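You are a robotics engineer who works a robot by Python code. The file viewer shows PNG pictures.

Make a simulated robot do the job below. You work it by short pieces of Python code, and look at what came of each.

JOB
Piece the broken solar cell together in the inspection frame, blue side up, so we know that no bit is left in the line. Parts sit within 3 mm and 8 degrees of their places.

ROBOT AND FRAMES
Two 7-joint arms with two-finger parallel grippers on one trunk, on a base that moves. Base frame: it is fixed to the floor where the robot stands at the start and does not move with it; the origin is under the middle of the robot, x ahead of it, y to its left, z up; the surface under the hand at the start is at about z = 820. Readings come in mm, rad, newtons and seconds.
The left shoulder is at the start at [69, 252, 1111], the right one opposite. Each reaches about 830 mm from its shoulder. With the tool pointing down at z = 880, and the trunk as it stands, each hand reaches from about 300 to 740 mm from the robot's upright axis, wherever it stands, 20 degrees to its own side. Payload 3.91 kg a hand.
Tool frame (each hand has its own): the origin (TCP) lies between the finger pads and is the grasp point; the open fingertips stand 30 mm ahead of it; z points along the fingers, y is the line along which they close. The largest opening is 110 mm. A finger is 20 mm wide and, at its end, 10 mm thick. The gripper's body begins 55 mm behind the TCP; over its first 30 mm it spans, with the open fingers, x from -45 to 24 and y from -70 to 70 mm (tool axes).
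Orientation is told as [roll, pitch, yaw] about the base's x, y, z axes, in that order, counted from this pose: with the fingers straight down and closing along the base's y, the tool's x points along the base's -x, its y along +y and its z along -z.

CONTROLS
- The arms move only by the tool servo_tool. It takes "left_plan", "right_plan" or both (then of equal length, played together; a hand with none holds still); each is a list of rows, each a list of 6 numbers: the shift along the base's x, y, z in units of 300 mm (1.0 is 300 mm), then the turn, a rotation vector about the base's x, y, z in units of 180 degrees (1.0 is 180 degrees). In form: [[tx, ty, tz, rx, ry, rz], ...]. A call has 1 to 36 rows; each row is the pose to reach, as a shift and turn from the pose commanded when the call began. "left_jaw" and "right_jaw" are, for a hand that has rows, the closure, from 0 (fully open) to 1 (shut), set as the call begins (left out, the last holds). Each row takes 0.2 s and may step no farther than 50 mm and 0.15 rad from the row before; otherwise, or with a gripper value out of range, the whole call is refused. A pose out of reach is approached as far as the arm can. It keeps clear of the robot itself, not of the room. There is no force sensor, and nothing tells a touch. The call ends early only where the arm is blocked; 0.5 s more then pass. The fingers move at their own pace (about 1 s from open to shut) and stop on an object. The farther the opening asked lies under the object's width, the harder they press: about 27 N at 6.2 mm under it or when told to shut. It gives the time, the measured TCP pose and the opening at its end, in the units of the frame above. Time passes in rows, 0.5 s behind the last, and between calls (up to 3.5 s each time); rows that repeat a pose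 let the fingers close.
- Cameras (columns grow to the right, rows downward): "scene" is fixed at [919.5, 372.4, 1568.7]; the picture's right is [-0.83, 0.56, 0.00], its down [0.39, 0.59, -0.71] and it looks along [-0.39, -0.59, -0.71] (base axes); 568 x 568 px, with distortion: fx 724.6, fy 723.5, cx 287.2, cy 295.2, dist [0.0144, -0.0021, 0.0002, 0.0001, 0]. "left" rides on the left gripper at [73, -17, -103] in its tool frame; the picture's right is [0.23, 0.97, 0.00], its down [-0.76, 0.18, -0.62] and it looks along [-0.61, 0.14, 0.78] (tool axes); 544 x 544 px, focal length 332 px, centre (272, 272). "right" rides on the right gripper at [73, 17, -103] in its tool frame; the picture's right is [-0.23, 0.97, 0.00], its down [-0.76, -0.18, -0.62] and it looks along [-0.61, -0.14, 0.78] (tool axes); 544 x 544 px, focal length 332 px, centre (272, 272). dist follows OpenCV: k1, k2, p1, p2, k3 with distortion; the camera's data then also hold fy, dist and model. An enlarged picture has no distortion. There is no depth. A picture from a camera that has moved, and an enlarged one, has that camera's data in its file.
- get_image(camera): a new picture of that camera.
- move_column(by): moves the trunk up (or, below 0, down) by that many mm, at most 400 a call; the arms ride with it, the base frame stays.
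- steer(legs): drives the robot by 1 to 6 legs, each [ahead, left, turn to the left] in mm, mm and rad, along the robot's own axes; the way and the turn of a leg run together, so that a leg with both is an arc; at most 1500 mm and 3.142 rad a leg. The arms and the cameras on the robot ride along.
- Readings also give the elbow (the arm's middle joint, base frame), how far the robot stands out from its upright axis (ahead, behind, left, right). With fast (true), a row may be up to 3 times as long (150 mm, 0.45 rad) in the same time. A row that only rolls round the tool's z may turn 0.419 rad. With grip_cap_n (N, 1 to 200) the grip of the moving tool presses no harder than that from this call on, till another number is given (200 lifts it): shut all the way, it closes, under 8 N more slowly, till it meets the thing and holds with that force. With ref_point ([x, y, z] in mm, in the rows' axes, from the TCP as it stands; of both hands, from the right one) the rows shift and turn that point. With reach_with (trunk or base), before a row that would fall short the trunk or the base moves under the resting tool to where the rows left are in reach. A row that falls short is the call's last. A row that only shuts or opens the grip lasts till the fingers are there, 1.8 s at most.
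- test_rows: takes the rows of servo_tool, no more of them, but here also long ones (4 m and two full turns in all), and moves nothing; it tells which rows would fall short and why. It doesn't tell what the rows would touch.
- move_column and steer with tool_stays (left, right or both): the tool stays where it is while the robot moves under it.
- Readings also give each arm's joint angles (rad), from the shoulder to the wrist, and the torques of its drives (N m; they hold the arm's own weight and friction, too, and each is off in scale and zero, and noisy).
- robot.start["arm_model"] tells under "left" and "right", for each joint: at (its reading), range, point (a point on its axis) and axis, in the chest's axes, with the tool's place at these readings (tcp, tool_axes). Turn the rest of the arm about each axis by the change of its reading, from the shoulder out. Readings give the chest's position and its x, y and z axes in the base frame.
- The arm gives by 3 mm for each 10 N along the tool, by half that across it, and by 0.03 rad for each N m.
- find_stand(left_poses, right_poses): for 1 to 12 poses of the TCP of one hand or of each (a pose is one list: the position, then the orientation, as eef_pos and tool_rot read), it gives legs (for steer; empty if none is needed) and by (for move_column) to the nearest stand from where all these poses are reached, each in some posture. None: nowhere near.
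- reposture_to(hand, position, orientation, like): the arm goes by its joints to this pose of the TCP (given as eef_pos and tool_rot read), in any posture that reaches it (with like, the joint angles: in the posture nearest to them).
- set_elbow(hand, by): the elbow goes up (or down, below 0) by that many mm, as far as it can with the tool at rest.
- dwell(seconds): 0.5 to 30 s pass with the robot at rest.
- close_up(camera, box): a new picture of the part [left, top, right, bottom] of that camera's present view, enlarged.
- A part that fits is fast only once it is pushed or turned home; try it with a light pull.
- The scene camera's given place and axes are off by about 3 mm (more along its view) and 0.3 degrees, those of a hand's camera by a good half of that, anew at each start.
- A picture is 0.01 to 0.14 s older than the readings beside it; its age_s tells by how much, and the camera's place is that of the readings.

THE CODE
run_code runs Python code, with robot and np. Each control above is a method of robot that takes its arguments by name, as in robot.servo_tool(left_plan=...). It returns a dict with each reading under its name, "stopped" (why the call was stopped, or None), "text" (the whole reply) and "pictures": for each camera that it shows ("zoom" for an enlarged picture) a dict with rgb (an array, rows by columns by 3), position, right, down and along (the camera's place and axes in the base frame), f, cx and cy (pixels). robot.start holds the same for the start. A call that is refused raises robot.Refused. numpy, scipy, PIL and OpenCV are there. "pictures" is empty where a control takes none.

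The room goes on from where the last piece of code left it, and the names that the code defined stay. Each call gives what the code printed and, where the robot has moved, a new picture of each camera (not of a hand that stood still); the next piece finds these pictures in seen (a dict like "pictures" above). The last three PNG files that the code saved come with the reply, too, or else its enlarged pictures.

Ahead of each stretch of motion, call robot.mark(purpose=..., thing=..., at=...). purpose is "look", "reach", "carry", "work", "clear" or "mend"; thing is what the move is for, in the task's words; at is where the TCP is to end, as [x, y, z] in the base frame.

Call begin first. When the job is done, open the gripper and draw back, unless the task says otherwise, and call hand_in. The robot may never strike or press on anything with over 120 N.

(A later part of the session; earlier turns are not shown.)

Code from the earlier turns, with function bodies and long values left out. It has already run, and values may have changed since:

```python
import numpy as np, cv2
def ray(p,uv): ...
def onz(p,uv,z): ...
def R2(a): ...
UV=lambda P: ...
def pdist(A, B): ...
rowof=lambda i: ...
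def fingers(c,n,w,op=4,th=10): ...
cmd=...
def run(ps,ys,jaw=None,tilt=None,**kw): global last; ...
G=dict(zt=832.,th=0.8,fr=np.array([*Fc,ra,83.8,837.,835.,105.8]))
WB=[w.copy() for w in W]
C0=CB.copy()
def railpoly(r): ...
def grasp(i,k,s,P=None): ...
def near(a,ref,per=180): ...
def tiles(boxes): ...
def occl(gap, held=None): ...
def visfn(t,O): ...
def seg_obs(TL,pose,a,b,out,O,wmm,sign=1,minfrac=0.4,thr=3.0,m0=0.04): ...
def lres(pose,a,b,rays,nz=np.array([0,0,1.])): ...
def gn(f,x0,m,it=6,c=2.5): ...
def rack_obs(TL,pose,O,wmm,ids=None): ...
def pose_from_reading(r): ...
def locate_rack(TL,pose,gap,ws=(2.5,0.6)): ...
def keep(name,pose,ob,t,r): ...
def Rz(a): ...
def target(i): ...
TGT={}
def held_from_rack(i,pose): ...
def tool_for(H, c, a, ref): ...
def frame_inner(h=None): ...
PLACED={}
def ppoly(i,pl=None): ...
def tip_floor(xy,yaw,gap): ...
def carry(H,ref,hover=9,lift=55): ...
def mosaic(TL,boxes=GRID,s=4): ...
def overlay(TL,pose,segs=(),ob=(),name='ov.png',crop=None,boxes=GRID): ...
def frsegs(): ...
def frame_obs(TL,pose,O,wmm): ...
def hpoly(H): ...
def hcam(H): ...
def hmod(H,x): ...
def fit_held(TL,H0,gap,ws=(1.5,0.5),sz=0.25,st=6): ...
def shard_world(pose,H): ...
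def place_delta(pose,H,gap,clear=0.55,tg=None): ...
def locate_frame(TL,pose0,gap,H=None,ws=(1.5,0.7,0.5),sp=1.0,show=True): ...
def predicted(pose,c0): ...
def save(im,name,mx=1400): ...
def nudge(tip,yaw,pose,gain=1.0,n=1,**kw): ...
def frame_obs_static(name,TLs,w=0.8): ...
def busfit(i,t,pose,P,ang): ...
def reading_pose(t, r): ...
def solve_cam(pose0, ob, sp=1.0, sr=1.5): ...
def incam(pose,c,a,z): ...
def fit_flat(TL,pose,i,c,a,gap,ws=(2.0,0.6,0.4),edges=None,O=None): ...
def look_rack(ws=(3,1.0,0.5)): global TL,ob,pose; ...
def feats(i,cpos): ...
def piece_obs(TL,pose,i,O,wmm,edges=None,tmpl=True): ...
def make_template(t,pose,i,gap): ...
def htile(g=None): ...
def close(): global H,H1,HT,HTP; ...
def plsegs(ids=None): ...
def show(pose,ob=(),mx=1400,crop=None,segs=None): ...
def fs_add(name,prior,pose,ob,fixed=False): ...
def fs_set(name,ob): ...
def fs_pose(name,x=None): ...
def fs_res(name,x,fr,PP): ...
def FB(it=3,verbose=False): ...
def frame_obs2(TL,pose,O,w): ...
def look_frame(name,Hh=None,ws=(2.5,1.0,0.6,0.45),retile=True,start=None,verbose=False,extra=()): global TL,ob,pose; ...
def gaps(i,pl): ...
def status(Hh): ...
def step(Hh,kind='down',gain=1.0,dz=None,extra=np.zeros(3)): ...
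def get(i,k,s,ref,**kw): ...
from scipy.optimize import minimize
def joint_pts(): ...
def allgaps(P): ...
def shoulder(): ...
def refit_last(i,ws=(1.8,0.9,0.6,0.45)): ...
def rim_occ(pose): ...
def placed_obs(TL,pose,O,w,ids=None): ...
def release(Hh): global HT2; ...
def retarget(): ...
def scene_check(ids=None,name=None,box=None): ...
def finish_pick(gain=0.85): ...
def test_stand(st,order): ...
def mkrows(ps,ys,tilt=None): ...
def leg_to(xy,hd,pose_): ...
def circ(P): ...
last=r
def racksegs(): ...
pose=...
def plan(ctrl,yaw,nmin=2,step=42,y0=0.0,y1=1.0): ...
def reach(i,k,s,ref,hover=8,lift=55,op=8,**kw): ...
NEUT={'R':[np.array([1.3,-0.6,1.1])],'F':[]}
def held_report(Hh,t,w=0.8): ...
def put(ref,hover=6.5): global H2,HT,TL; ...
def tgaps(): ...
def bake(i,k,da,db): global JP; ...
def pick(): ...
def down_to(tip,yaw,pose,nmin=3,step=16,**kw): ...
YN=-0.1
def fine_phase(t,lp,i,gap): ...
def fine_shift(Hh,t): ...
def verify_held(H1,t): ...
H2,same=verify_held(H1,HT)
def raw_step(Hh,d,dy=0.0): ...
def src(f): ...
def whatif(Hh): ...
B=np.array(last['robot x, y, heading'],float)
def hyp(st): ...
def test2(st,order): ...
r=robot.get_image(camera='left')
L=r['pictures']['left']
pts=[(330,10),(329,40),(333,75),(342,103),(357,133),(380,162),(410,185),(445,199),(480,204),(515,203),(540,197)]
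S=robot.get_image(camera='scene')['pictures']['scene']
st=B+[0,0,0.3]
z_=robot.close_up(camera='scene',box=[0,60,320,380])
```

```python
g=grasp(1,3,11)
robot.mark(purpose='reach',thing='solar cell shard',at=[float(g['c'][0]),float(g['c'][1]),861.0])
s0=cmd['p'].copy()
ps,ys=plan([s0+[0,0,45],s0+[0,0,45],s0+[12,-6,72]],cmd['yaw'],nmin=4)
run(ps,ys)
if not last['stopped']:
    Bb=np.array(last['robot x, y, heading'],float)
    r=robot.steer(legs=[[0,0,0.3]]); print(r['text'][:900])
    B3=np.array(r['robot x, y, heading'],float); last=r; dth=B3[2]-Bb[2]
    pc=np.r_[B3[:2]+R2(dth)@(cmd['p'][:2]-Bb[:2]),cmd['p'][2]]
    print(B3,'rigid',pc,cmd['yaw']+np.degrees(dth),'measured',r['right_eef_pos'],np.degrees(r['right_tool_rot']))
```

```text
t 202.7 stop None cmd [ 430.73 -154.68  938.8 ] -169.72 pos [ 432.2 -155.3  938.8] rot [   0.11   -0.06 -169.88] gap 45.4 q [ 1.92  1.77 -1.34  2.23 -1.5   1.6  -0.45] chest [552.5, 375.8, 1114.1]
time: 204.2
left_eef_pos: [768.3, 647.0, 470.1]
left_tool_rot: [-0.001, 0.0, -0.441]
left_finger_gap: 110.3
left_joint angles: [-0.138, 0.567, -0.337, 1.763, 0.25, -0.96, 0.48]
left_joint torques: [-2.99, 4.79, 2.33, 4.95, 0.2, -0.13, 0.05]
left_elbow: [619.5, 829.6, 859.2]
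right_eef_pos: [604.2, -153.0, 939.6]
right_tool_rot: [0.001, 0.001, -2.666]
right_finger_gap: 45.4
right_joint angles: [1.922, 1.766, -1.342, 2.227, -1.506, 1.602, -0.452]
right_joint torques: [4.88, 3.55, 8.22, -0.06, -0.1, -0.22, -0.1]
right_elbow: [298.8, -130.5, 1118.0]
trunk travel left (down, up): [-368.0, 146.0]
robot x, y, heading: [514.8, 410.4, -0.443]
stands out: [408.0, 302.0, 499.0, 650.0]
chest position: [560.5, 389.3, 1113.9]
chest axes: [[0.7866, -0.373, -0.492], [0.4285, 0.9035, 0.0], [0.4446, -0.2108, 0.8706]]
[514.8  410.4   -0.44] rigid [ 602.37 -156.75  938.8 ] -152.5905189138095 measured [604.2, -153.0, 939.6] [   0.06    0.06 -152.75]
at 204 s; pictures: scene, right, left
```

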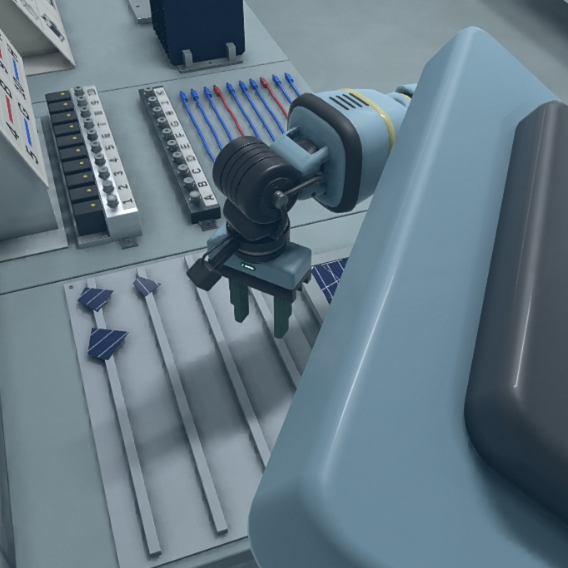

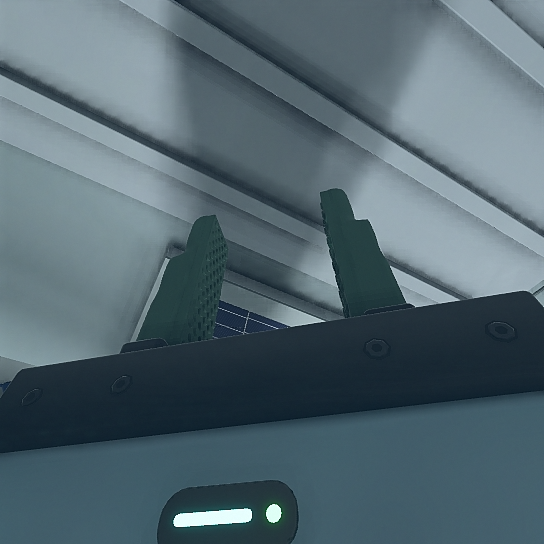

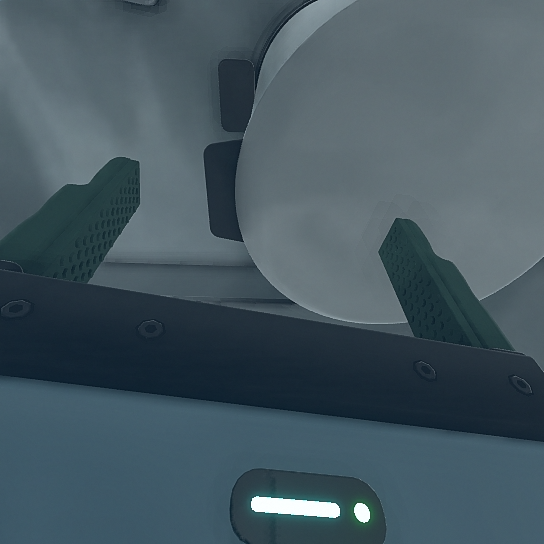

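```python
L2=seen['left']
pts2=[(300,31),(270,72),(250,115),(239,160),(235,200),(241,238),(260,275),(295,304),(340,320),(385,323),(485,298),(540,261)]
for z in (330,350,370):
    print(z,circ(UV(onz(L,pts,z)[:,:2])),circ(UV(onz(L2,pts2,z)[:,:2])))
cmd['p']=np.array([602.7,-152.4,938.8]); cmd['yaw']=-152.59
print({k:(len(v),np.mean(v,0)) for k,v in NEUT.items()},YN)
for k_ in NEUT: NEUT[k_]=[np.mean(NEUT[k_],0)]
get(1,3,11,-120)
```

```text
330 (array([621.25, 934.57]), np.float64(140.1694604254456)) (array([629.1 , 929.24]), np.float64(144.58023868307419))
350 (array([618.88, 920.6 ]), np.float64(128.5995503612789)) (array([619.53, 919.55]), np.float64(132.70506507461656))
370 (array([616.5 , 906.63]), np.float64(117.02964029710539)) (array([609.96, 909.85]), np.float64(120.82989146615057))
{'R': (13, array([ 1.51, -0.54,  1.52])), 'F': (13, array([ 1.46, -0.49,  1.97]))} -0.1
shard 1 w 51.5 q 5.3 rail 8.6 psi -119.8 neighbour 36.5
t 206.4 stop None cmd [ 749.57 -311.69  871.84] -119.72 pos [ 750.8 -313.8  870.5] rot [   0.17    0.   -119.92] gap 59.3 q [ 1.83  1.19 -1.34  1.29 -1.66  1.53 -1.41] chest [561.3, 389.7, 1117.1]
rack fit n 10 pieces [0, 1] rms 0.62 x [ 1.02  0.6  -0.01 -0.97 -0.22  0.22] sd [0.04 0.04 0.11 1.23 1.41 0.68] []
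tip [ 751.82 -313.3   842.46] -119.94 [-0.18 -0.18] tip-cmd [ 2.25 -1.62  0.62] | to grasp [ 0.58 -1.22 10.19] dyaw 0.12
delta [ -0.74   1.08 -10.2 ] dyaw 0.02 expected drift [-0.3   0.43  0.36]
t 207.7 stop None cmd [ 749.12 -311.04  861.28] -119.70 pos [ 750.8 -312.3  861.6] rot [   0.17    0.   -119.92] gap 59.3 q [ 1.8   1.19 -1.35  1.29 -1.66  1.51 -1.4 ] chest [561.3, 389.7, 1117.1]
rack fit n 9 pieces [0, 1] rms 0.72 x [-0.14 -0.01 -0.43 -1.18 -0.31 -1.  ] sd [0.04 0.06 0.12 1.21 1.42 0.76] []
tip [ 751.43 -312.24  831.94] -119.97 [-0.14 -0.13] tip-cmd [ 2.31 -1.2   0.66] | to grasp [-0.16 -0.31 -0.32] dyaw 0.15
rail clearance 8.9
template [('e', 0, [-0.05, 0.09]), ('e', 1, [0.14, -0.07]), ('e', 2, [-0.03, -0.04]), ('e', 3, [0.02, 0.02]), ('b', 1, [0.05, 0.08]), ('b', 0, [0.07, 0.04]), ('b', 3, [0.05, 0.09]), ('b', 2, [0.07, 0.03]), ('b', 5, [0.04, 0.09]), ('b', 4, [0.08, 0.02])]
t 208.6 stop None cmd [ 749.12 -311.04  861.28] -119.70 pos [ 750.6 -312.6  861.6] rot [   0.17    0.   -119.92] gap 51.2 q [ 1.8   1.19 -1.34  1.29 -1.66  1.51 -1.4 ] chest [561.3, 389.7, 1117.1]
held: n 10 rms 0.07 x [ 0.47  0.27  0.01 -1.37  1.08 -6.41] sd [0.05 0.03 0.12 3.61 3.62 1.51]
    []
width 51.5 held t [11.33  4.64 -3.41]
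at 209 s; pictures: scene, right, a.png
```

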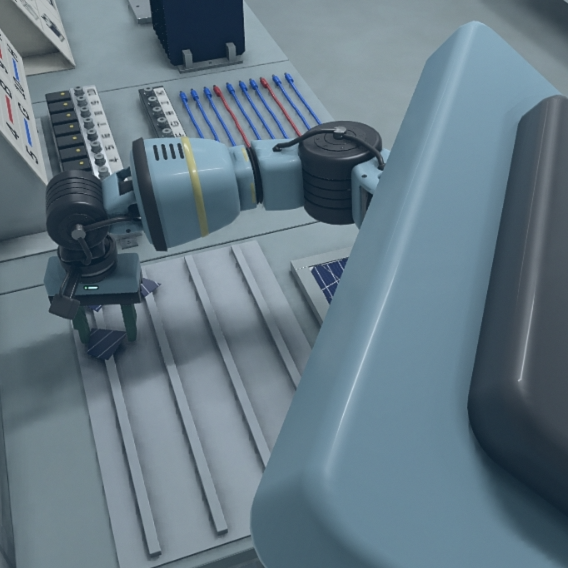

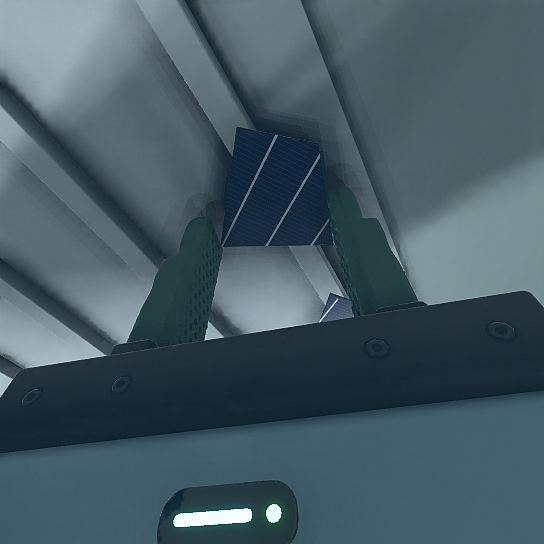

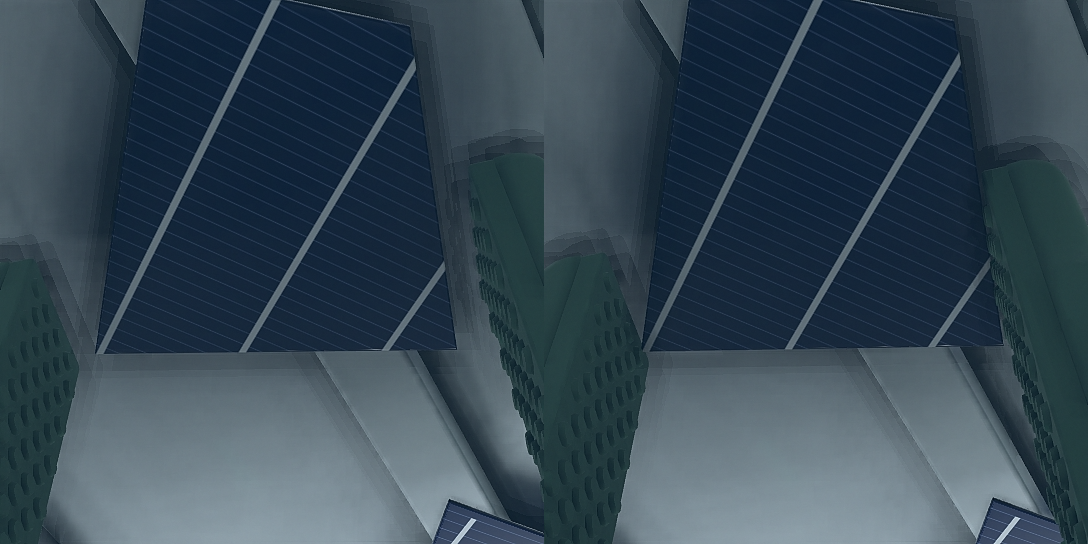

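```python
put(-244)
```

```text
t 213.3 stop None cmd [ 380.26 -128.37  872.2 ] -244.74 pos [ 381.  -129.2  873.5] rot [  0.34   0.17 115.11] gap 51.2 q [ 1.89  2.5  -1.7   2.36 -1.64  1.29  0.55] chest [560.0, 389.6, 1113.8]
in hand: bus [[-0.03, -0.03], [-0.01, -0.02], [-0.04, -0.05], [-0.02, -0.02], [-0.04, -0.04], [-0.02, -0.02]] fine [0.01 0.01 0.01 0.01 0.02] amp 1.16 1.55
p1_96 n 152 frame edges [1, 2, 3] pieces [3, 4, 6, 7, 8, 10, 11, 12, 13, 14, 15, 16, 17, 18] med 0.37 bad 0 x [-0.25 -0.33 -0.59  0.29 -1.64  0.49] sd [0.09 0.09 0.12]
  tip [ 381.55 -129.19  843.36] 115.20 [-0.22  0.12] tip-cmd [ 1.29 -0.82  1.17]
shard err [-0.13 -0.34] 0.05 deg tilt [0.26 0.09] tip above support 5.69 shard top above floor 9.68
delta [ 0.14  0.34 -4.64] dyaw -0.01 expected drift [0.07 0.13 0.32]
t 214.3 stop None cmd [ 380.33 -128.16  867.24] -244.76 pos [ 380.7 -130.5  867.5] rot [  0.34   0.17 115.11] gap 51.2 q [ 1.89  2.49 -1.71  2.36 -1.65  1.28  0.56] chest [560.1, 389.7, 1113.8]
p1_97 n 151 frame edges [1, 2, 3] pieces [3, 4, 6, 7, 8, 10, 11, 12, 13, 14, 15, 16, 17, 18] med 0.35 bad 0 x [ 0.4   0.24 -0.47  0.46 -2.21  0.88] sd [0.09 0.09 0.12]
  tip [ 382.38 -129.56  838.37] 115.22 [-0.19  0.14] tip-cmd [ 2.05 -1.4   1.13]
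  commanded [ 0.07  0.21 -4.96] -0.01 moved [ 0.83 -0.38 -4.99] 0.02 dq [  0.  -9. -17.  -3. -14. -12.   7.] tau [-5.4, 2.79, 7.35, -0.19]
shard err [ 0.7  -0.72] 0.07 deg tilt [0.24 0.07] tip above support 0.69 shard top above floor 4.68
  gaps if dropped now {11: 0.76, 10: 0.09, 17: 1.56, 13: 1.01, 7: 0.49, 3: 0.07}
at 214 s; pictures: scene, right, a.png
```

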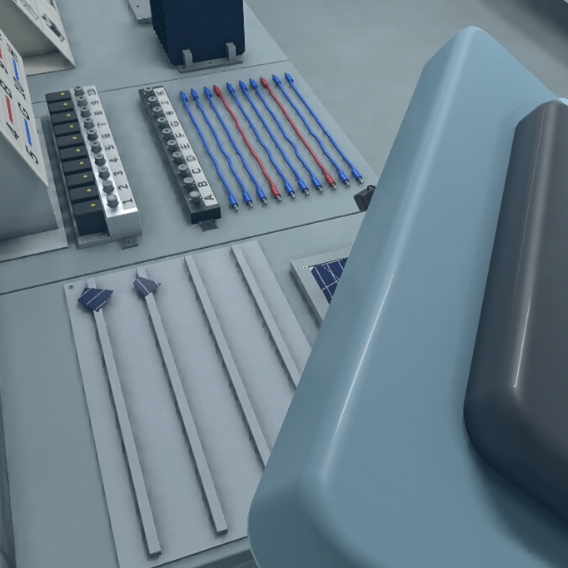

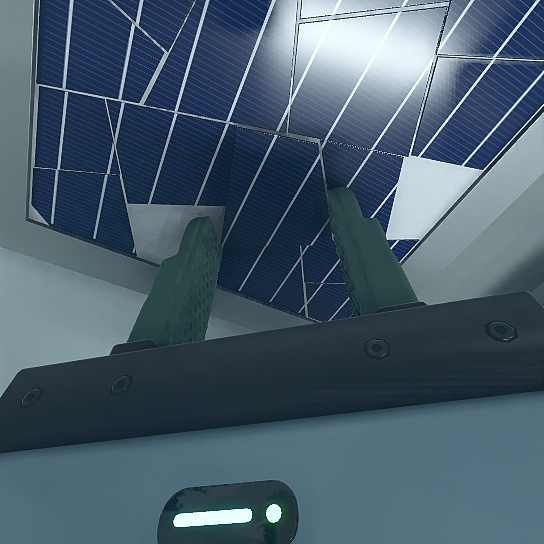

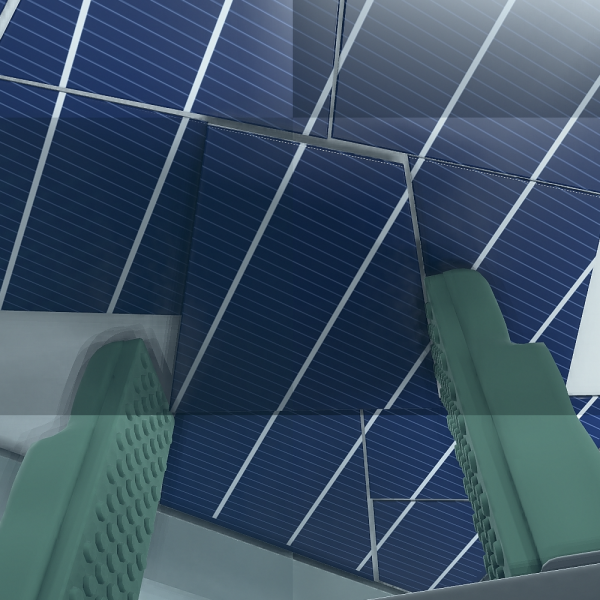

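```python
step(H2,'nudge',gain=0.6,dz=0.4)
```

```text
shard err [ 0.7  -0.72] 0.07 deg tilt [0.24 0.07] tip above support 0.69 shard top above floor 4.68
delta [-0.41  0.43  0.24] dyaw -0.04
t 214.9 stop None cmd [ 379.92 -127.73  867.48] -244.80 pos [ 380.9 -130.1  867.5] rot [  0.34   0.17 115.11] gap 51.2 q [ 1.89  2.5  -1.71  2.36 -1.65  1.28  0.55] chest [560.1, 389.7, 1113.8]
p1_98 n 149 frame edges [1, 2, 3] pieces [3, 4, 6, 7, 8, 10, 11, 12, 13, 14, 15, 16, 17, 18] med 0.34 bad 0 x [-0.98  0.47  0.    0.06 -1.21  0.82] sd [0.09 0.09 0.12]
  tip [ 381.64 -129.16  838.47] 115.23 [-0.22  0.14] tip-cmd [ 1.72 -1.43  0.99]
  commanded [-0.41  0.43  0.24] -0.04 moved [-0.74  0.4   0.09] 0.01 dq [-2.  4.  0.  1.  0.  0. -4.] tau [-5.37, 3.82, 7.23, 0.77]
shard err [-0.03 -0.31] 0.08 deg tilt [0.27 0.08] tip above support 0.78 shard top above floor 4.77
  gaps if dropped now {11: 1.18, 10: 0.51, 17: 1.0, 13: 0.52, 7: -0.06, 3: 0.81}
at 215 s; pictures: scene, a.png
```

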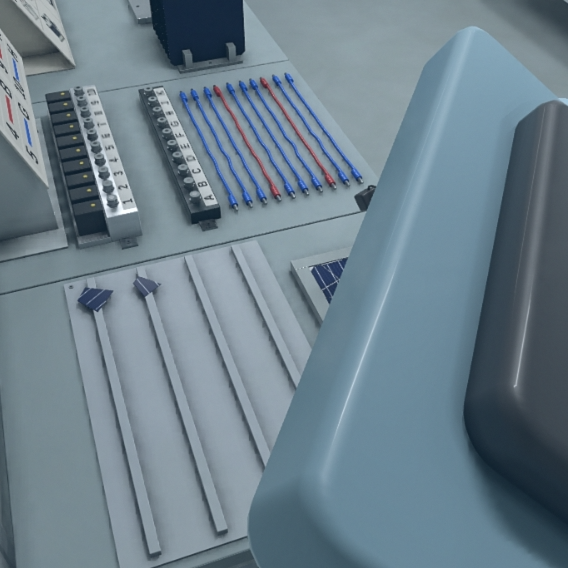

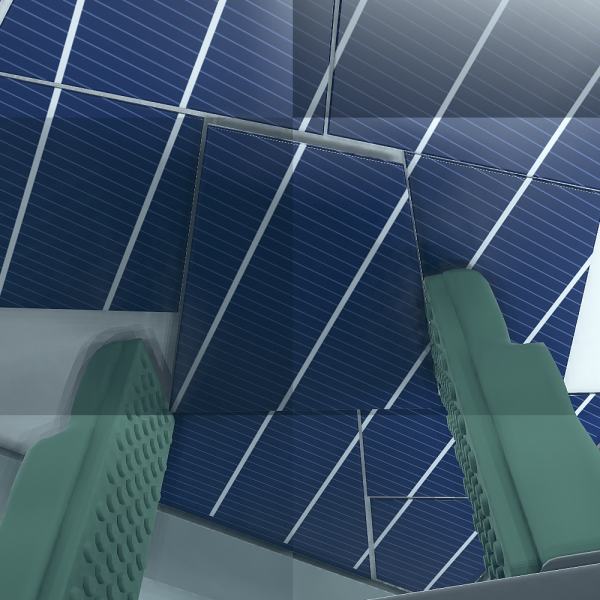

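```python
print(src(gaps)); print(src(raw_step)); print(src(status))
b=shard_world(pose,H2); c_,a_=b[0][:2],b[1]
def gv(x): return np.array(list(gaps(1,(c_+x[:2],a_+np.radians(x[2]))).values()))
best=[]
for dx in np.arange(-1,1.01,0.1):
    for dy in np.arange(-1,1.01,0.1):
        for da in (-0.6,-0.3,0,0.3,0.6):
            g_=gaps(1,(c_+[dx,dy],a_+np.radians(da))); best.append((min(g_.values()),round(dx,2),round(dy,2),da,g_))
best.sort(key=lambda x:-x[0])
for x in best[:4]: print(x)
for x in [x for x in best if x[3]==0][:4]: print(x)
# drawing
im=np.full((900,900,3),255,np.uint8); sc=12
for j in list(PLACED)+[1]:
    P_=ppoly(j,PLACED[j] if j in PLACED else (c_,a_)) if ppoly.__code__.co_argcount==2 else ppoly(j,*(PLACED[j] if j in PLACED else (c_,a_)))
    Q=((P_[:,:2]-c_)*[1,-1]*sc+450); cv2.polylines(im,[np.round(Q*16).astype(np.int32)],True,(255,0,0) if j==1 else (0,0,0),1,cv2.LINE_AA,4); cv2.putText(im,str(j),tuple(int(v) for v in Q.mean(0)),0,0.7,(0,0,255),2)
save(im,'a.png',900)
```

```text
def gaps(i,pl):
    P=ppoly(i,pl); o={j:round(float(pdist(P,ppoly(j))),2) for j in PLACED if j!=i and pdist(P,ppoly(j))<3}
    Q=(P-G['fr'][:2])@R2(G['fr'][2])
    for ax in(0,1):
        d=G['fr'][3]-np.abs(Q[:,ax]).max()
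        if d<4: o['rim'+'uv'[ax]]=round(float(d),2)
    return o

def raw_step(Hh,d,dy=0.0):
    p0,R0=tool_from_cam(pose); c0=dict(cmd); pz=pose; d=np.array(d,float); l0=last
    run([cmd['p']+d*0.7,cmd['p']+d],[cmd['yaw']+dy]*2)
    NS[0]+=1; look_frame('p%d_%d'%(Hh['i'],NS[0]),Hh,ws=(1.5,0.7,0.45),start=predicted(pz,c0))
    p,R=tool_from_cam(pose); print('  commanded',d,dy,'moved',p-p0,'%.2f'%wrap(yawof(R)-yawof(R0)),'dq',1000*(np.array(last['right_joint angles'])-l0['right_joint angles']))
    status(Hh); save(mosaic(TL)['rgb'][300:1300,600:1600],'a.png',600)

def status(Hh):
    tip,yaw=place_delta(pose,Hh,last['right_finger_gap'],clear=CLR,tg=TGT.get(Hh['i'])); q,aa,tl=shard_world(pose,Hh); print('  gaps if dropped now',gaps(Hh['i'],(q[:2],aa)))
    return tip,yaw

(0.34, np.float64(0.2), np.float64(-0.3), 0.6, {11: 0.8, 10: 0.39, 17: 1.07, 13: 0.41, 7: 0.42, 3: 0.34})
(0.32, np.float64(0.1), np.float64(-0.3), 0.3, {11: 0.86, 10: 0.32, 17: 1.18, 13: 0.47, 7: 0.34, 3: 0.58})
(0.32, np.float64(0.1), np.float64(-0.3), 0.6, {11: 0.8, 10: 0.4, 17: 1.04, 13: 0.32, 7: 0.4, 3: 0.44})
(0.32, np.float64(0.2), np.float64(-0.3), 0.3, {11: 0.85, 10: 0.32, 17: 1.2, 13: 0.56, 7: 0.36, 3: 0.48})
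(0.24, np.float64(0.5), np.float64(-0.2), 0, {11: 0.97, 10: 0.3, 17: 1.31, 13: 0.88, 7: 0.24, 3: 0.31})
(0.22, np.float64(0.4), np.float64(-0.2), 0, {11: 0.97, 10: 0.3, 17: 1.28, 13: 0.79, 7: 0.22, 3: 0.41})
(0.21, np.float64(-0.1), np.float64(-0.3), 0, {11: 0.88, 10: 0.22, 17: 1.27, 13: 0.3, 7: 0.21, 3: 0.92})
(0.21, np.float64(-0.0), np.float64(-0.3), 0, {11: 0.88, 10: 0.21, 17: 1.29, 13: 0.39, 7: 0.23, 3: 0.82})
at 215 s; pictures: a.png
```

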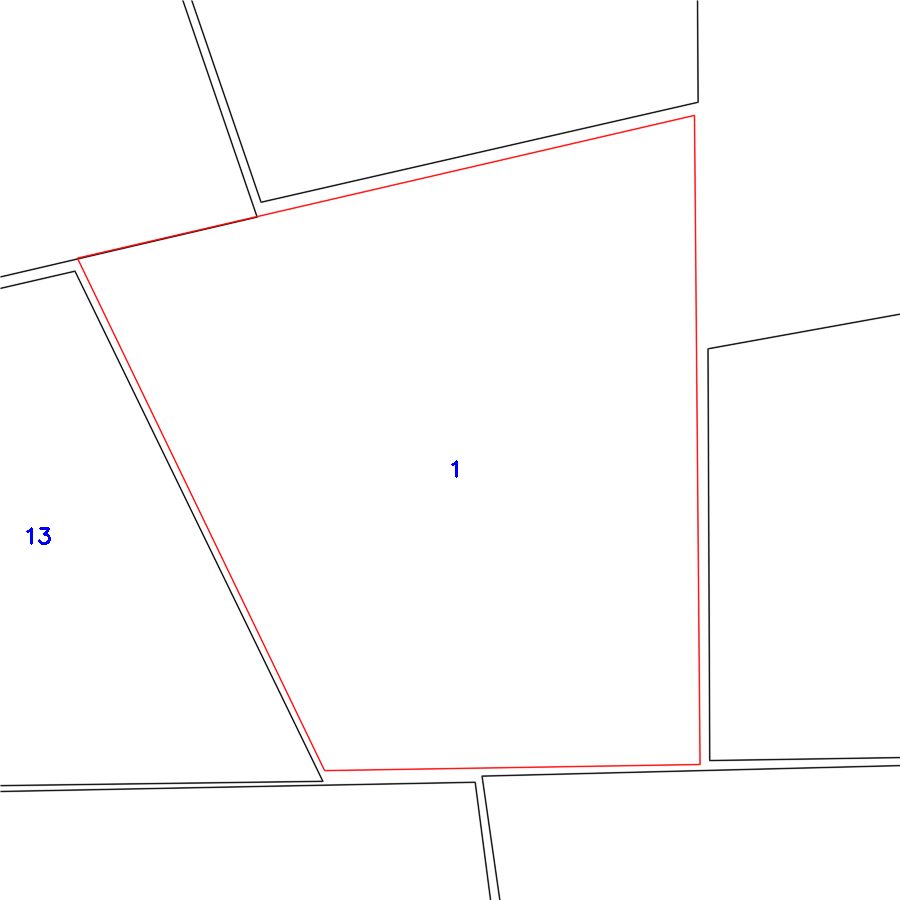

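```python
def softgap(i,c,a,k=0.15):
    g_=np.array(list(gaps(i,(c,a)).values())); return -k*np.log(np.exp(-g_/k).sum())
def gaps_raw(i,pl):
    P=ppoly(i,pl); o={j:float(pdist(P,ppoly(j))) for j in PLACED if j!=i and np.linalg.norm(PLACED[j][0]-pl[0])<90}
    Q=(P-G['fr'][:2])@R2(G['fr'][2])
    for ax in(0,1): o['rim'+'uv'[ax]]=float(G['fr'][3]-np.abs(Q[:,ax]).max())
    return o
def bestpose(i,c,a,extra={}):
    def f(x):
        pl=(c+x[:2],a+np.radians(x[2])); g_=list(gaps_raw(i,pl).values())+[float(pdist(ppoly(i,pl),ppoly(j,q_))) for j,q_ in extra.items()]
        return np.log(np.exp(-np.array(g_)/0.15).sum())+0.3*x[2]**2
    so=minimize(f,np.zeros(3),method='Nelder-Mead',options=dict(initial_simplex=np.vstack([np.zeros(3),0.3*np.eye(3)]),xatol=0.01,fatol=0.002))
    pl=(c+so.x[:2],a+np.radians(so.x[2])); print('best',i,so.x,gaps(i,pl)); return pl
TGT[1]=bestpose(1,c_,a_)
step(H2,'nudge',gain=0.9,dz=0.1)
```

```text
best 1 [ 0.19 -0.27  0.39] {11: 0.87, 10: 0.38, 17: 1.13, 13: 0.51, 7: 0.35, 3: 0.45}
shard err [-0.19  0.27] -0.39 deg tilt [0.27 0.08] tip above support 0.78 shard top above floor 4.77
delta [ 0.09 -0.25  0.09] dyaw 0.35
t 215.4 stop None cmd [ 380.01 -127.98  867.57] -244.44 pos [ 380.9 -130.   867.5] rot [  0.34   0.17 115.11] gap 51.2 q [ 1.89  2.5  -1.71  2.36 -1.65  1.28  0.55] chest [560.1, 389.7, 1113.8]
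p1_99 n 148 frame edges [1, 2, 3] pieces [3, 4, 6, 7, 8, 10, 11, 12, 13, 14, 15, 16, 17, 18] med 0.34 bad 0 x [-1.02  0.46 -0.02  0.22 -1.02  0.85] sd [0.09 0.09 0.12]
  tip [ 381.6  -129.05  838.45] 115.23 [-0.2   0.15] tip-cmd [ 1.59 -1.07  0.88]
  commanded [ 0.09 -0.25  0.09] 0.35 moved [-0.04  0.11 -0.01] 0.00 dq [ 0.  0.  0.  0.  0. -2.  0.] tau [-5.87, 3.6, 7.47, 0.35]
shard err [-0.23  0.38] -0.39 deg tilt [0.26 0.07] tip above support 0.75 shard top above floor 4.75
  gaps if dropped now {11: 1.28, 10: 0.62, 17: 0.89, 13: 0.52, 7: -0.17, 3: 0.86}
at 215 s; pictures: scene, a.png
```

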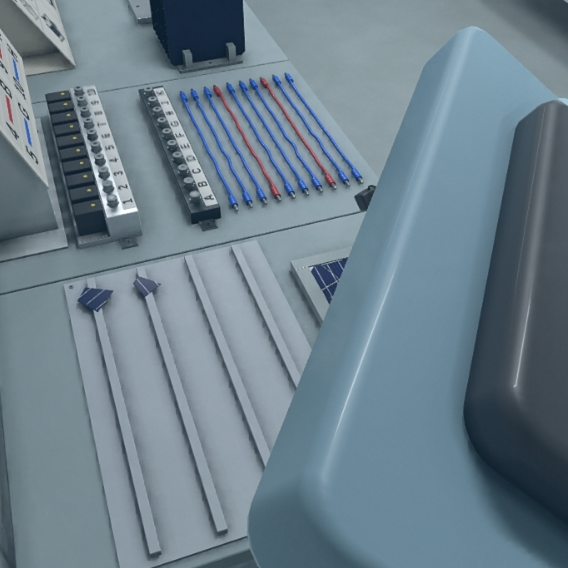

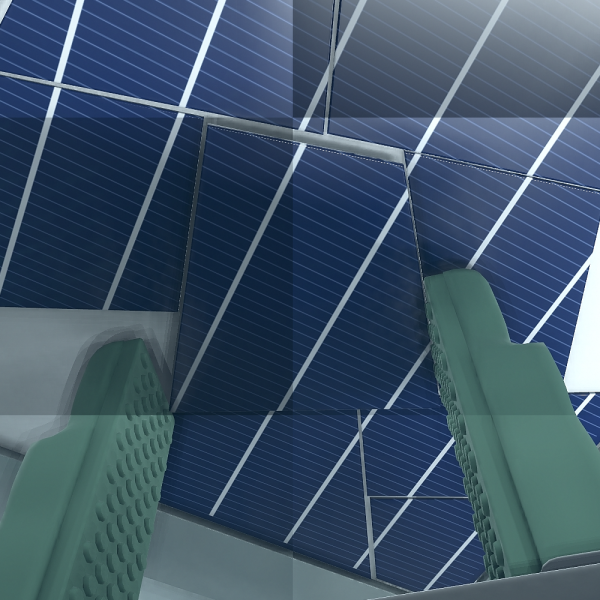

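```python
step(H2,'nudge',gain=0.75,dz=0.15)
```

```text
shard err [-0.23  0.38] -0.39 deg tilt [0.26 0.07] tip above support 0.75 shard top above floor 4.75
delta [ 0.11 -0.29  0.11] dyaw 0.29
t 215.9 stop None cmd [ 380.12 -128.27  867.68] -244.15 pos [ 380.8 -130.1  867.5] rot [  0.29   0.11 115.74] gap 51.2 q [ 1.89  2.5  -1.71  2.36 -1.65  1.28  0.55] chest [560.1, 389.7, 1113.8]
p1_100 n 152 frame edges [1, 2, 3] pieces [3, 4, 6, 7, 8, 10, 11, 12, 13, 14, 15, 16, 17, 18] med 0.34 bad 0 x [-0.61  0.43  0.29  0.31 -1.43 -0.76] sd [0.09 0.09 0.12]
  tip [ 381.58 -129.08  838.46] 115.70 [-0.21  0.15] tip-cmd [ 1.46 -0.82  0.78]
  commanded [ 0.11 -0.29  0.11] 0.29 moved [-0.02 -0.03  0.01] 0.46 dq [ 0.  0.  0.  0.  0.  0. -8.] tau [-5.87, 2.87, 7.28, 0.21]
shard err [-0.15  0.35] 0.07 deg tilt [0.26 0.07] tip above support 0.76 shard top above floor 4.75
  gaps if dropped now {11: 1.2, 10: 0.75, 17: 0.72, 13: 0.49, 7: 0.0, 3: 0.57}
at 216 s; pictures: scene, a.png
```

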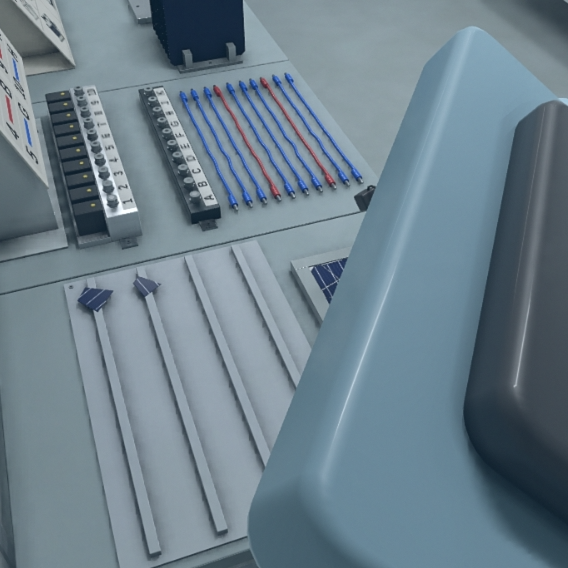

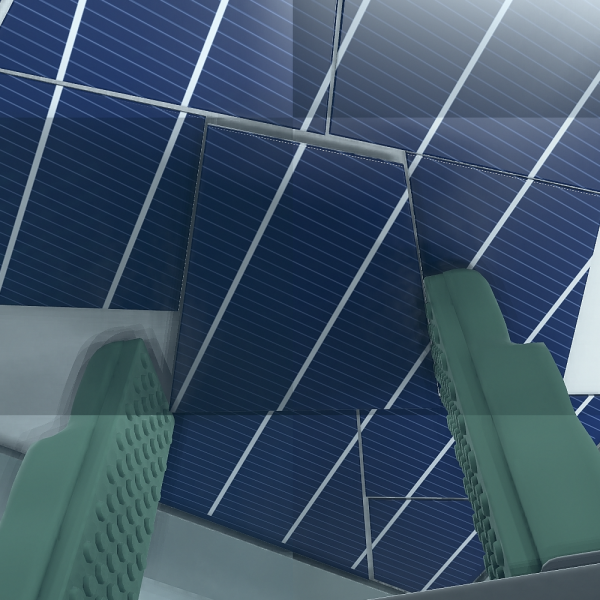

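```python
raw_step(H2,[0.0,-0.25,0.05],0.0)
```

```text
t 216.6 stop None cmd [ 380.12 -128.52  867.73] -244.15 pos [ 382.  -130.1  867.6] rot [  0.29   0.11 115.85] gap 51.2 q [ 1.89  2.49 -1.71  2.36 -1.65  1.28  0.55] chest [560.1, 389.7, 1113.8]
p1_101 n 154 frame edges [1, 2, 3] pieces [3, 4, 6, 7, 8, 10, 11, 12, 13, 14, 15, 16, 17, 18] med 0.35 bad 0 x [-0.52 -0.11  0.28 -1.56 -1.07 -0.77] sd [0.09 0.09 0.11]
  tip [ 382.48 -129.64  838.44] 115.74 [-0.19  0.15] tip-cmd [ 2.36 -1.13  0.71]
  commanded [ 0.   -0.25  0.05] 0.0 moved [ 0.9  -0.56 -0.02] 0.04 dq [ 0. -4.  2. -1.  2.  0.  3.]
shard err [ 0.76 -0.21] 0.11 deg tilt [0.25 0.06] tip above support 0.74 shard top above floor 4.73
  gaps if dropped now {11: 0.61, 10: 0.18, 17: 1.46, 13: 1.04, 7: 0.77, 3: -0.34}
at 217 s; pictures: scene, a.png
```

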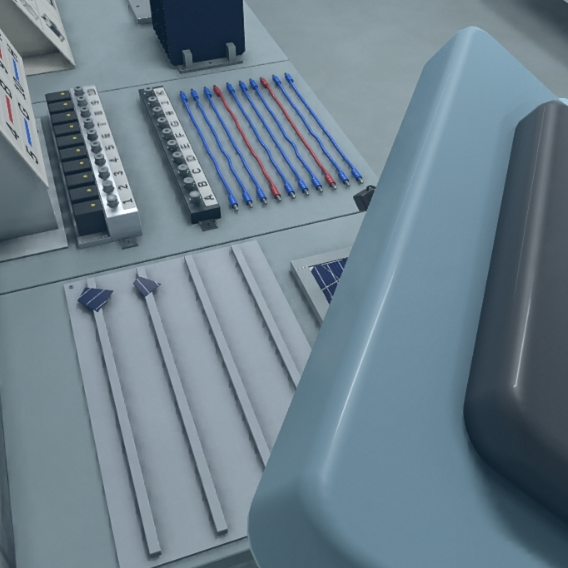

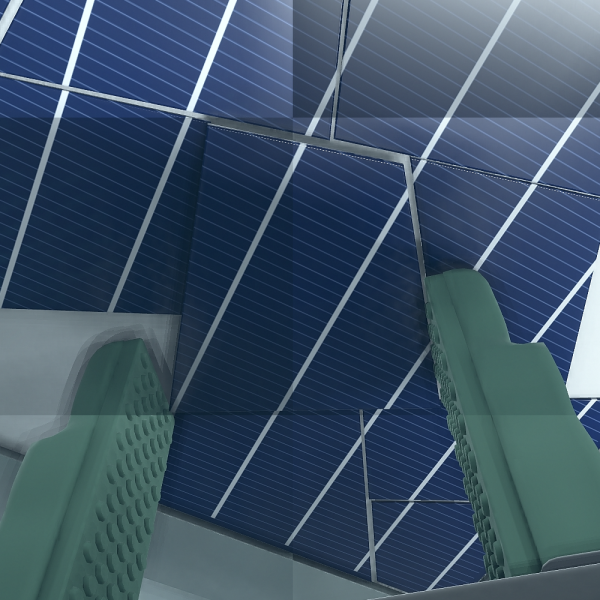

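```python
raw_step(H2,[-0.38,0.22,0.0],0.0)
```

```text
t 217.1 stop None cmd [ 379.74 -128.3   867.73] -244.15 pos [ 381.  -128.9  866.9] rot [  0.29   0.11 115.74] gap 51.2 q [ 1.89  2.5  -1.71  2.36 -1.65  1.28  0.55] chest [560.1, 389.7, 1113.8]
p1_102 n 153 frame edges [1, 2, 3] pieces [3, 4, 6, 7, 8, 10, 11, 12, 13, 14, 15, 16, 17, 18] med 0.34 bad 0 x [-0.29 -0.47  0.82  0.63 -0.62 -0.39] sd [0.09 0.09 0.11]
  tip [ 381.6  -129.23  838.51] 115.71 [-0.21  0.15] tip-cmd [ 1.86 -0.93  0.78]
  commanded [-0.38  0.22  0.  ] 0.0 moved [-0.88  0.41  0.06] -0.03 dq [-2.  2. -2.  1.  0.  0. -3.]
shard err [-0.12  0.21] 0.09 deg tilt [0.26 0.06] tip above support 0.80 shard top above floor 4.80
  gaps if dropped now {11: 1.04, 10: 0.6, 17: 0.87, 13: 0.44, 7: 0.16, 3: 0.55}
at 217 s; pictures: scene, a.png
```

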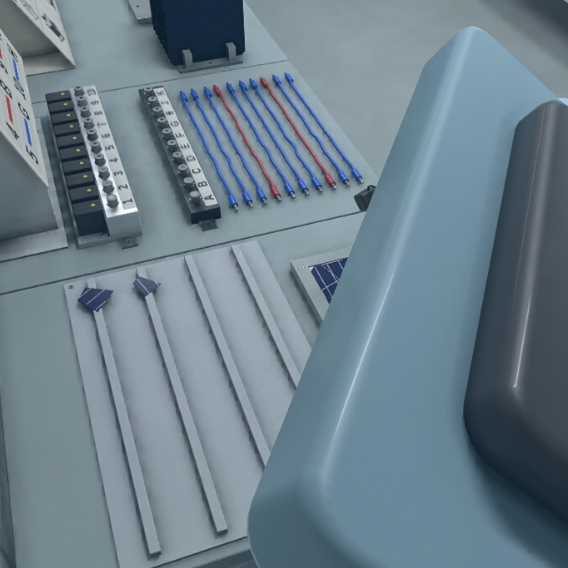

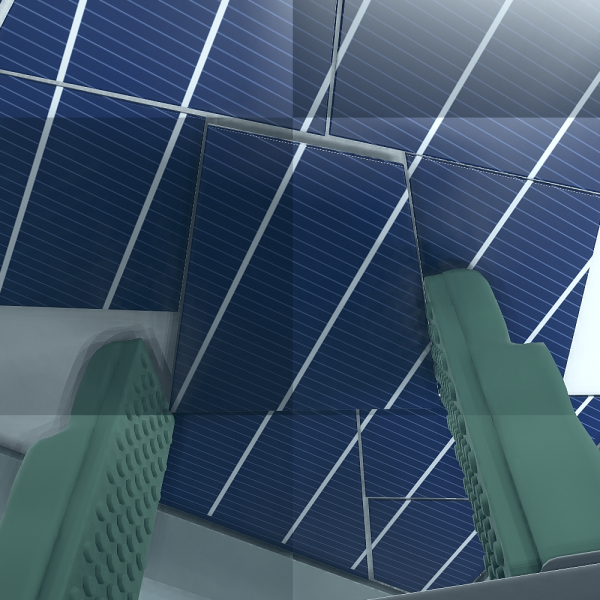

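```python
release(H2)
```

```text
t 217.7 stop None cmd [ 379.74 -128.3   867.73] -244.15 pos [ 381.  -128.7  866.9] rot [  0.29   0.11 115.74] gap 58.0 q [ 1.89  2.5  -1.71  2.36 -1.65  1.28  0.55] chest [560.1, 389.7, 1113.8]
q1_103 n 151 frame edges [1, 2, 3] pieces [3, 4, 6, 7, 8, 10, 11, 12, 13, 14, 15, 16, 17, 18] med 0.33 bad 0 x [-0.27 -0.44  0.79  0.65 -0.73 -0.16] sd [0.09 0.09 0.11]
  tip [ 381.61 -129.05  838.48] 115.73 [-0.2   0.14] tip-cmd [ 1.87 -0.75  0.75]
  hand moved [ 0.01  0.18 -0.03]
flat 1 n 9 rms 0.18 moved [0.04 0.12] 0.07 deg sd [0.02 0.05 0.04] | off target [-0.4   0.05] 0.35 deg
    []
q1_103 n 212 frame edges [1, 2, 3] pieces [1, 3, 4, 6, 7, 8, 10, 11, 12, 13, 14, 15, 16, 17, 18] med 0.33 bad 0 x [-0.27 -0.45  0.79  0.58 -0.75 -0.14] sd [0.09 0.09 0.11]
  tip [ 381.61 -129.05  838.48] 115.73 [-0.21  0.14] tip-cmd [ 1.87 -0.75  0.75]
  drop [0.03 0.03] 0.05 off nominal [-0.41 -0.04] 0.33 gaps {11: 1.06, 10: 0.64, 17: 0.82, 13: 0.44, 7: 0.16, 3: 0.5}
held: n 9 rms 0.18 x [-0.08 -0.05  0.01  0.83  0.43 -0.36] sd [0.09 0.04 0.19 5.81 6.82 1.68]
    []
retarget: min gap 0.24 (rim 0.33) max 1.79, largest shift 0.52
at 218 s; pictures: scene, right, a.png
```

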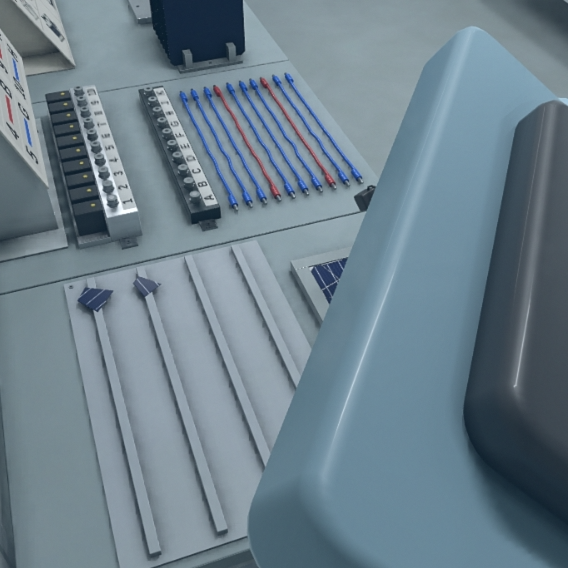

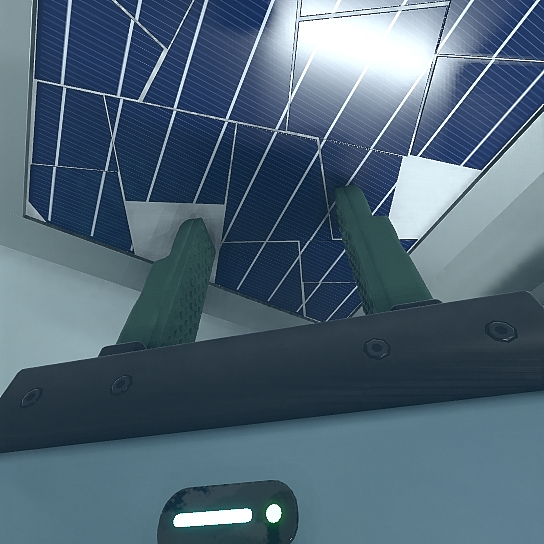

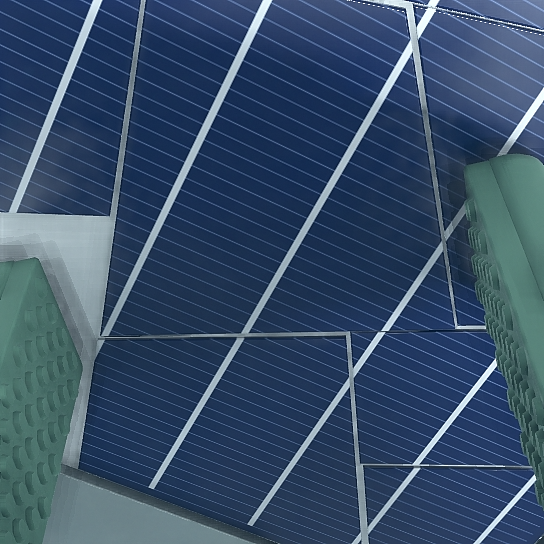

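```python
for i in (5,0): TGT[i]=bestpose(i,*TGT[i])
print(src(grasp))
for i in (5,0):
    for k in range(len(WB[i])):
        row=[]
        for s in np.arange(-14,14.1,1.0):
            try:
                g=grasp(i,k,s)
                if g['rail']>0.8 and abs(g['q'])<12: row.append('s%.0f w%.1f q%.1f r%.1f'%(s,g['w'],g['q'],g['rail']))
            except Exception as e: pass
        print(i,k,row)
im=np.full((600,1200,3),255,np.uint8); sc=7
for n_,(i,k,s) in enumerate([(5,2,-4.5),(0,1,-7)]):
    g=grasp(i,k,s); c=np.array(C0[i])[:2]
    for P_,col in [(WB[i],(255,0,0)),(railpoly(rowof(i)),(0,0,0))]+[(f,(0,150,0)) for f in fingers(g['c'],g['n'],g['w'],op=4,th=10)]:
        Q=((np.array(P_)[:,:2]-c)*[1,-1]*sc+[300+600*n_,300]); cv2.polylines(im,[np.round(Q*16).astype(np.int32)],True,col,1,cv2.LINE_AA,4)
save(im,'a.png',1200)
```

```text
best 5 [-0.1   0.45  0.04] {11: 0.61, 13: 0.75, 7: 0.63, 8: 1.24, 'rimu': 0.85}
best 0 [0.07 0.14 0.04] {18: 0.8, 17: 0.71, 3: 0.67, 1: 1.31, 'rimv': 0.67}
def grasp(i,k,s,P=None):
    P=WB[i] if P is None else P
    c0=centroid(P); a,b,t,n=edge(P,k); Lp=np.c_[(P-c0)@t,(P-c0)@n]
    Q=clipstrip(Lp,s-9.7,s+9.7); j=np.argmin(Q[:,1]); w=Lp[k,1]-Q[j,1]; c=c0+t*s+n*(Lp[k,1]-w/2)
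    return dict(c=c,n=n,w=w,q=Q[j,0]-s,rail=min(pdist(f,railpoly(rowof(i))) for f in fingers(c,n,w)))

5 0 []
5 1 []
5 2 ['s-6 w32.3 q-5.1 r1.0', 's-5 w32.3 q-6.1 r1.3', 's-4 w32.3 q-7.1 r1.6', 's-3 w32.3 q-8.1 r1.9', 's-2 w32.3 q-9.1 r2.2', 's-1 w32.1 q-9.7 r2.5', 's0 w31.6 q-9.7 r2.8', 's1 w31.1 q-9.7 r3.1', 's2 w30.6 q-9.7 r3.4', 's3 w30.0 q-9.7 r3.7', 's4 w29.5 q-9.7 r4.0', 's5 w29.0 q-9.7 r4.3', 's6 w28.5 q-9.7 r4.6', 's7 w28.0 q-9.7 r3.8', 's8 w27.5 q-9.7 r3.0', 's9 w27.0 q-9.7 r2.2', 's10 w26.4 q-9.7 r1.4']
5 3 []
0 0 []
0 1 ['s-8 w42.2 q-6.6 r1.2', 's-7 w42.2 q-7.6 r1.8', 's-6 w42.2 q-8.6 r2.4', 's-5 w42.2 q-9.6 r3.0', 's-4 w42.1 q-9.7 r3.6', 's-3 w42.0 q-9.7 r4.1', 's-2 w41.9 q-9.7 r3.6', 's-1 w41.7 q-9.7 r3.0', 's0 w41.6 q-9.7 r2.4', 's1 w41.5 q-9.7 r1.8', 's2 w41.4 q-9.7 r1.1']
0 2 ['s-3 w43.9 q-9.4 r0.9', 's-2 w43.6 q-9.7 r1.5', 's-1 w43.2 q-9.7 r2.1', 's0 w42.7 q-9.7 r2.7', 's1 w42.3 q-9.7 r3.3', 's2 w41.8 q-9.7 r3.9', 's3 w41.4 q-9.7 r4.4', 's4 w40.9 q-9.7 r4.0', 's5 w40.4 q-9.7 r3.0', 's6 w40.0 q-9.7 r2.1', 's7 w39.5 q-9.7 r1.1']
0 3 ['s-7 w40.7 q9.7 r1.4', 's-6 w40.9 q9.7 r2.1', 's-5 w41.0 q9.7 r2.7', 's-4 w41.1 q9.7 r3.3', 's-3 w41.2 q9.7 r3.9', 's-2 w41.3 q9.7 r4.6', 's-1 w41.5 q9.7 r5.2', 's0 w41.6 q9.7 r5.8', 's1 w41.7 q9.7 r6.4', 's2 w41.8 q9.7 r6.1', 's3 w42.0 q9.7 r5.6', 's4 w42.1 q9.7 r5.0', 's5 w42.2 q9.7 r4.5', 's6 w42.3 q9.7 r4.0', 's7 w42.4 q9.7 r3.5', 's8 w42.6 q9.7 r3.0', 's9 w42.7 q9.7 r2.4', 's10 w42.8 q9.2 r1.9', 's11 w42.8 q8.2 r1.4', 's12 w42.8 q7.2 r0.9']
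at 218 s; pictures: a.png
```

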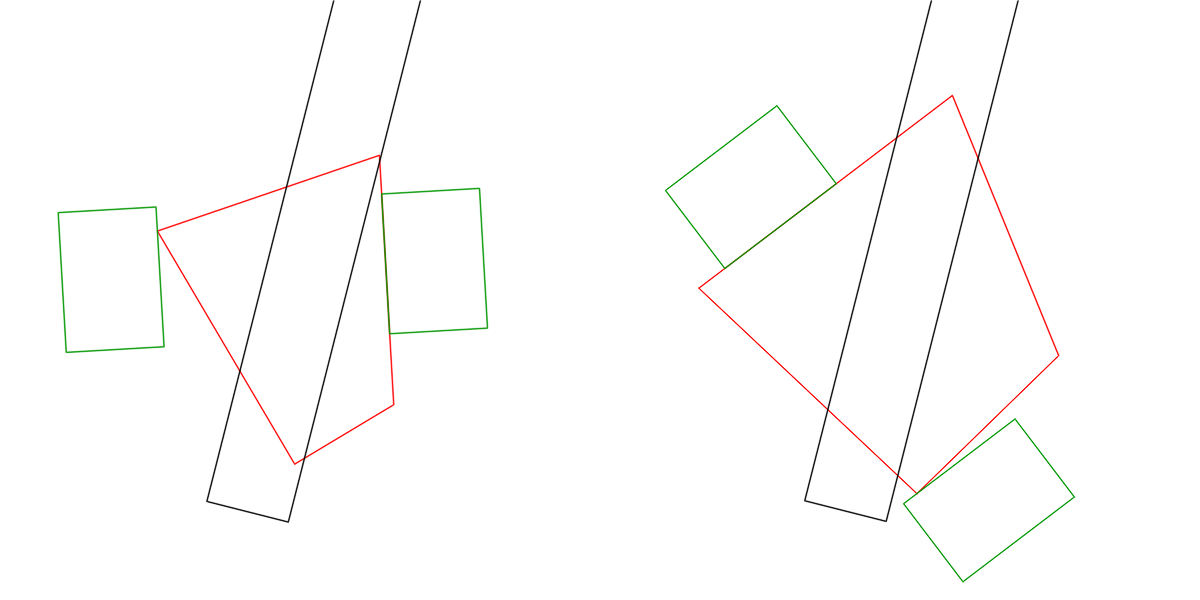

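```python
get(5,2,-4.5,-266)
```

```text
shard 5 w 32.3 q -6.6 rail 1.4 psi -266.7 neighbour 18.9
t 221.5 stop None cmd [ 660.67 -368.61  872.43] -266.60 pos [ 662.  -369.9  872.6] rot [ 0.    0.17 93.39] gap 41.1 q [ 1.8   1.35 -1.33  1.21 -1.61  1.51  0.93] chest [560.0, 389.8, 1114.3]
rack fit n 12 pieces [0, 5] rms 0.81 x [-0.03 -0.4   0.26  0.75  1.84  0.18] sd [0.03 0.06 0.11 1.29 1.14 0.75] []
tip [ 662.45 -370.3   843.72] 93.35 [-0.03  0.05] tip-cmd [ 1.78 -1.69  1.29] | to grasp [-0.56 -0.29 11.45] dyaw -0.05
delta [  0.24   0.57 -11.45] dyaw -0.01 expected drift [ 0.15  0.34 -0.21]
t 222.4 stop None cmd [ 660.77 -368.38  861.19] -266.62 pos [ 661.8 -370.   862.6] rot [ 0.    0.17 93.39] gap 41.1 q [ 1.78  1.34 -1.34  1.21 -1.61  1.48  0.93] chest [560.0, 389.7, 1114.3]
rack fit n 16 pieces [0, 5] rms 0.75 x [-0.48 -0.29  0.23  0.72  1.86  1.27] sd [0.03 0.06 0.1  1.18 1.01 0.72] []
tip [ 662.27 -370.45  833.33] 93.39 [-0.05  0.16] tip-cmd [ 1.5  -2.07  2.14] | to grasp [-0.69 -0.47  1.06] dyaw -0.10
rail clearance 1.2
NOT closed
at 222 s; pictures: scene, right, a.png
```

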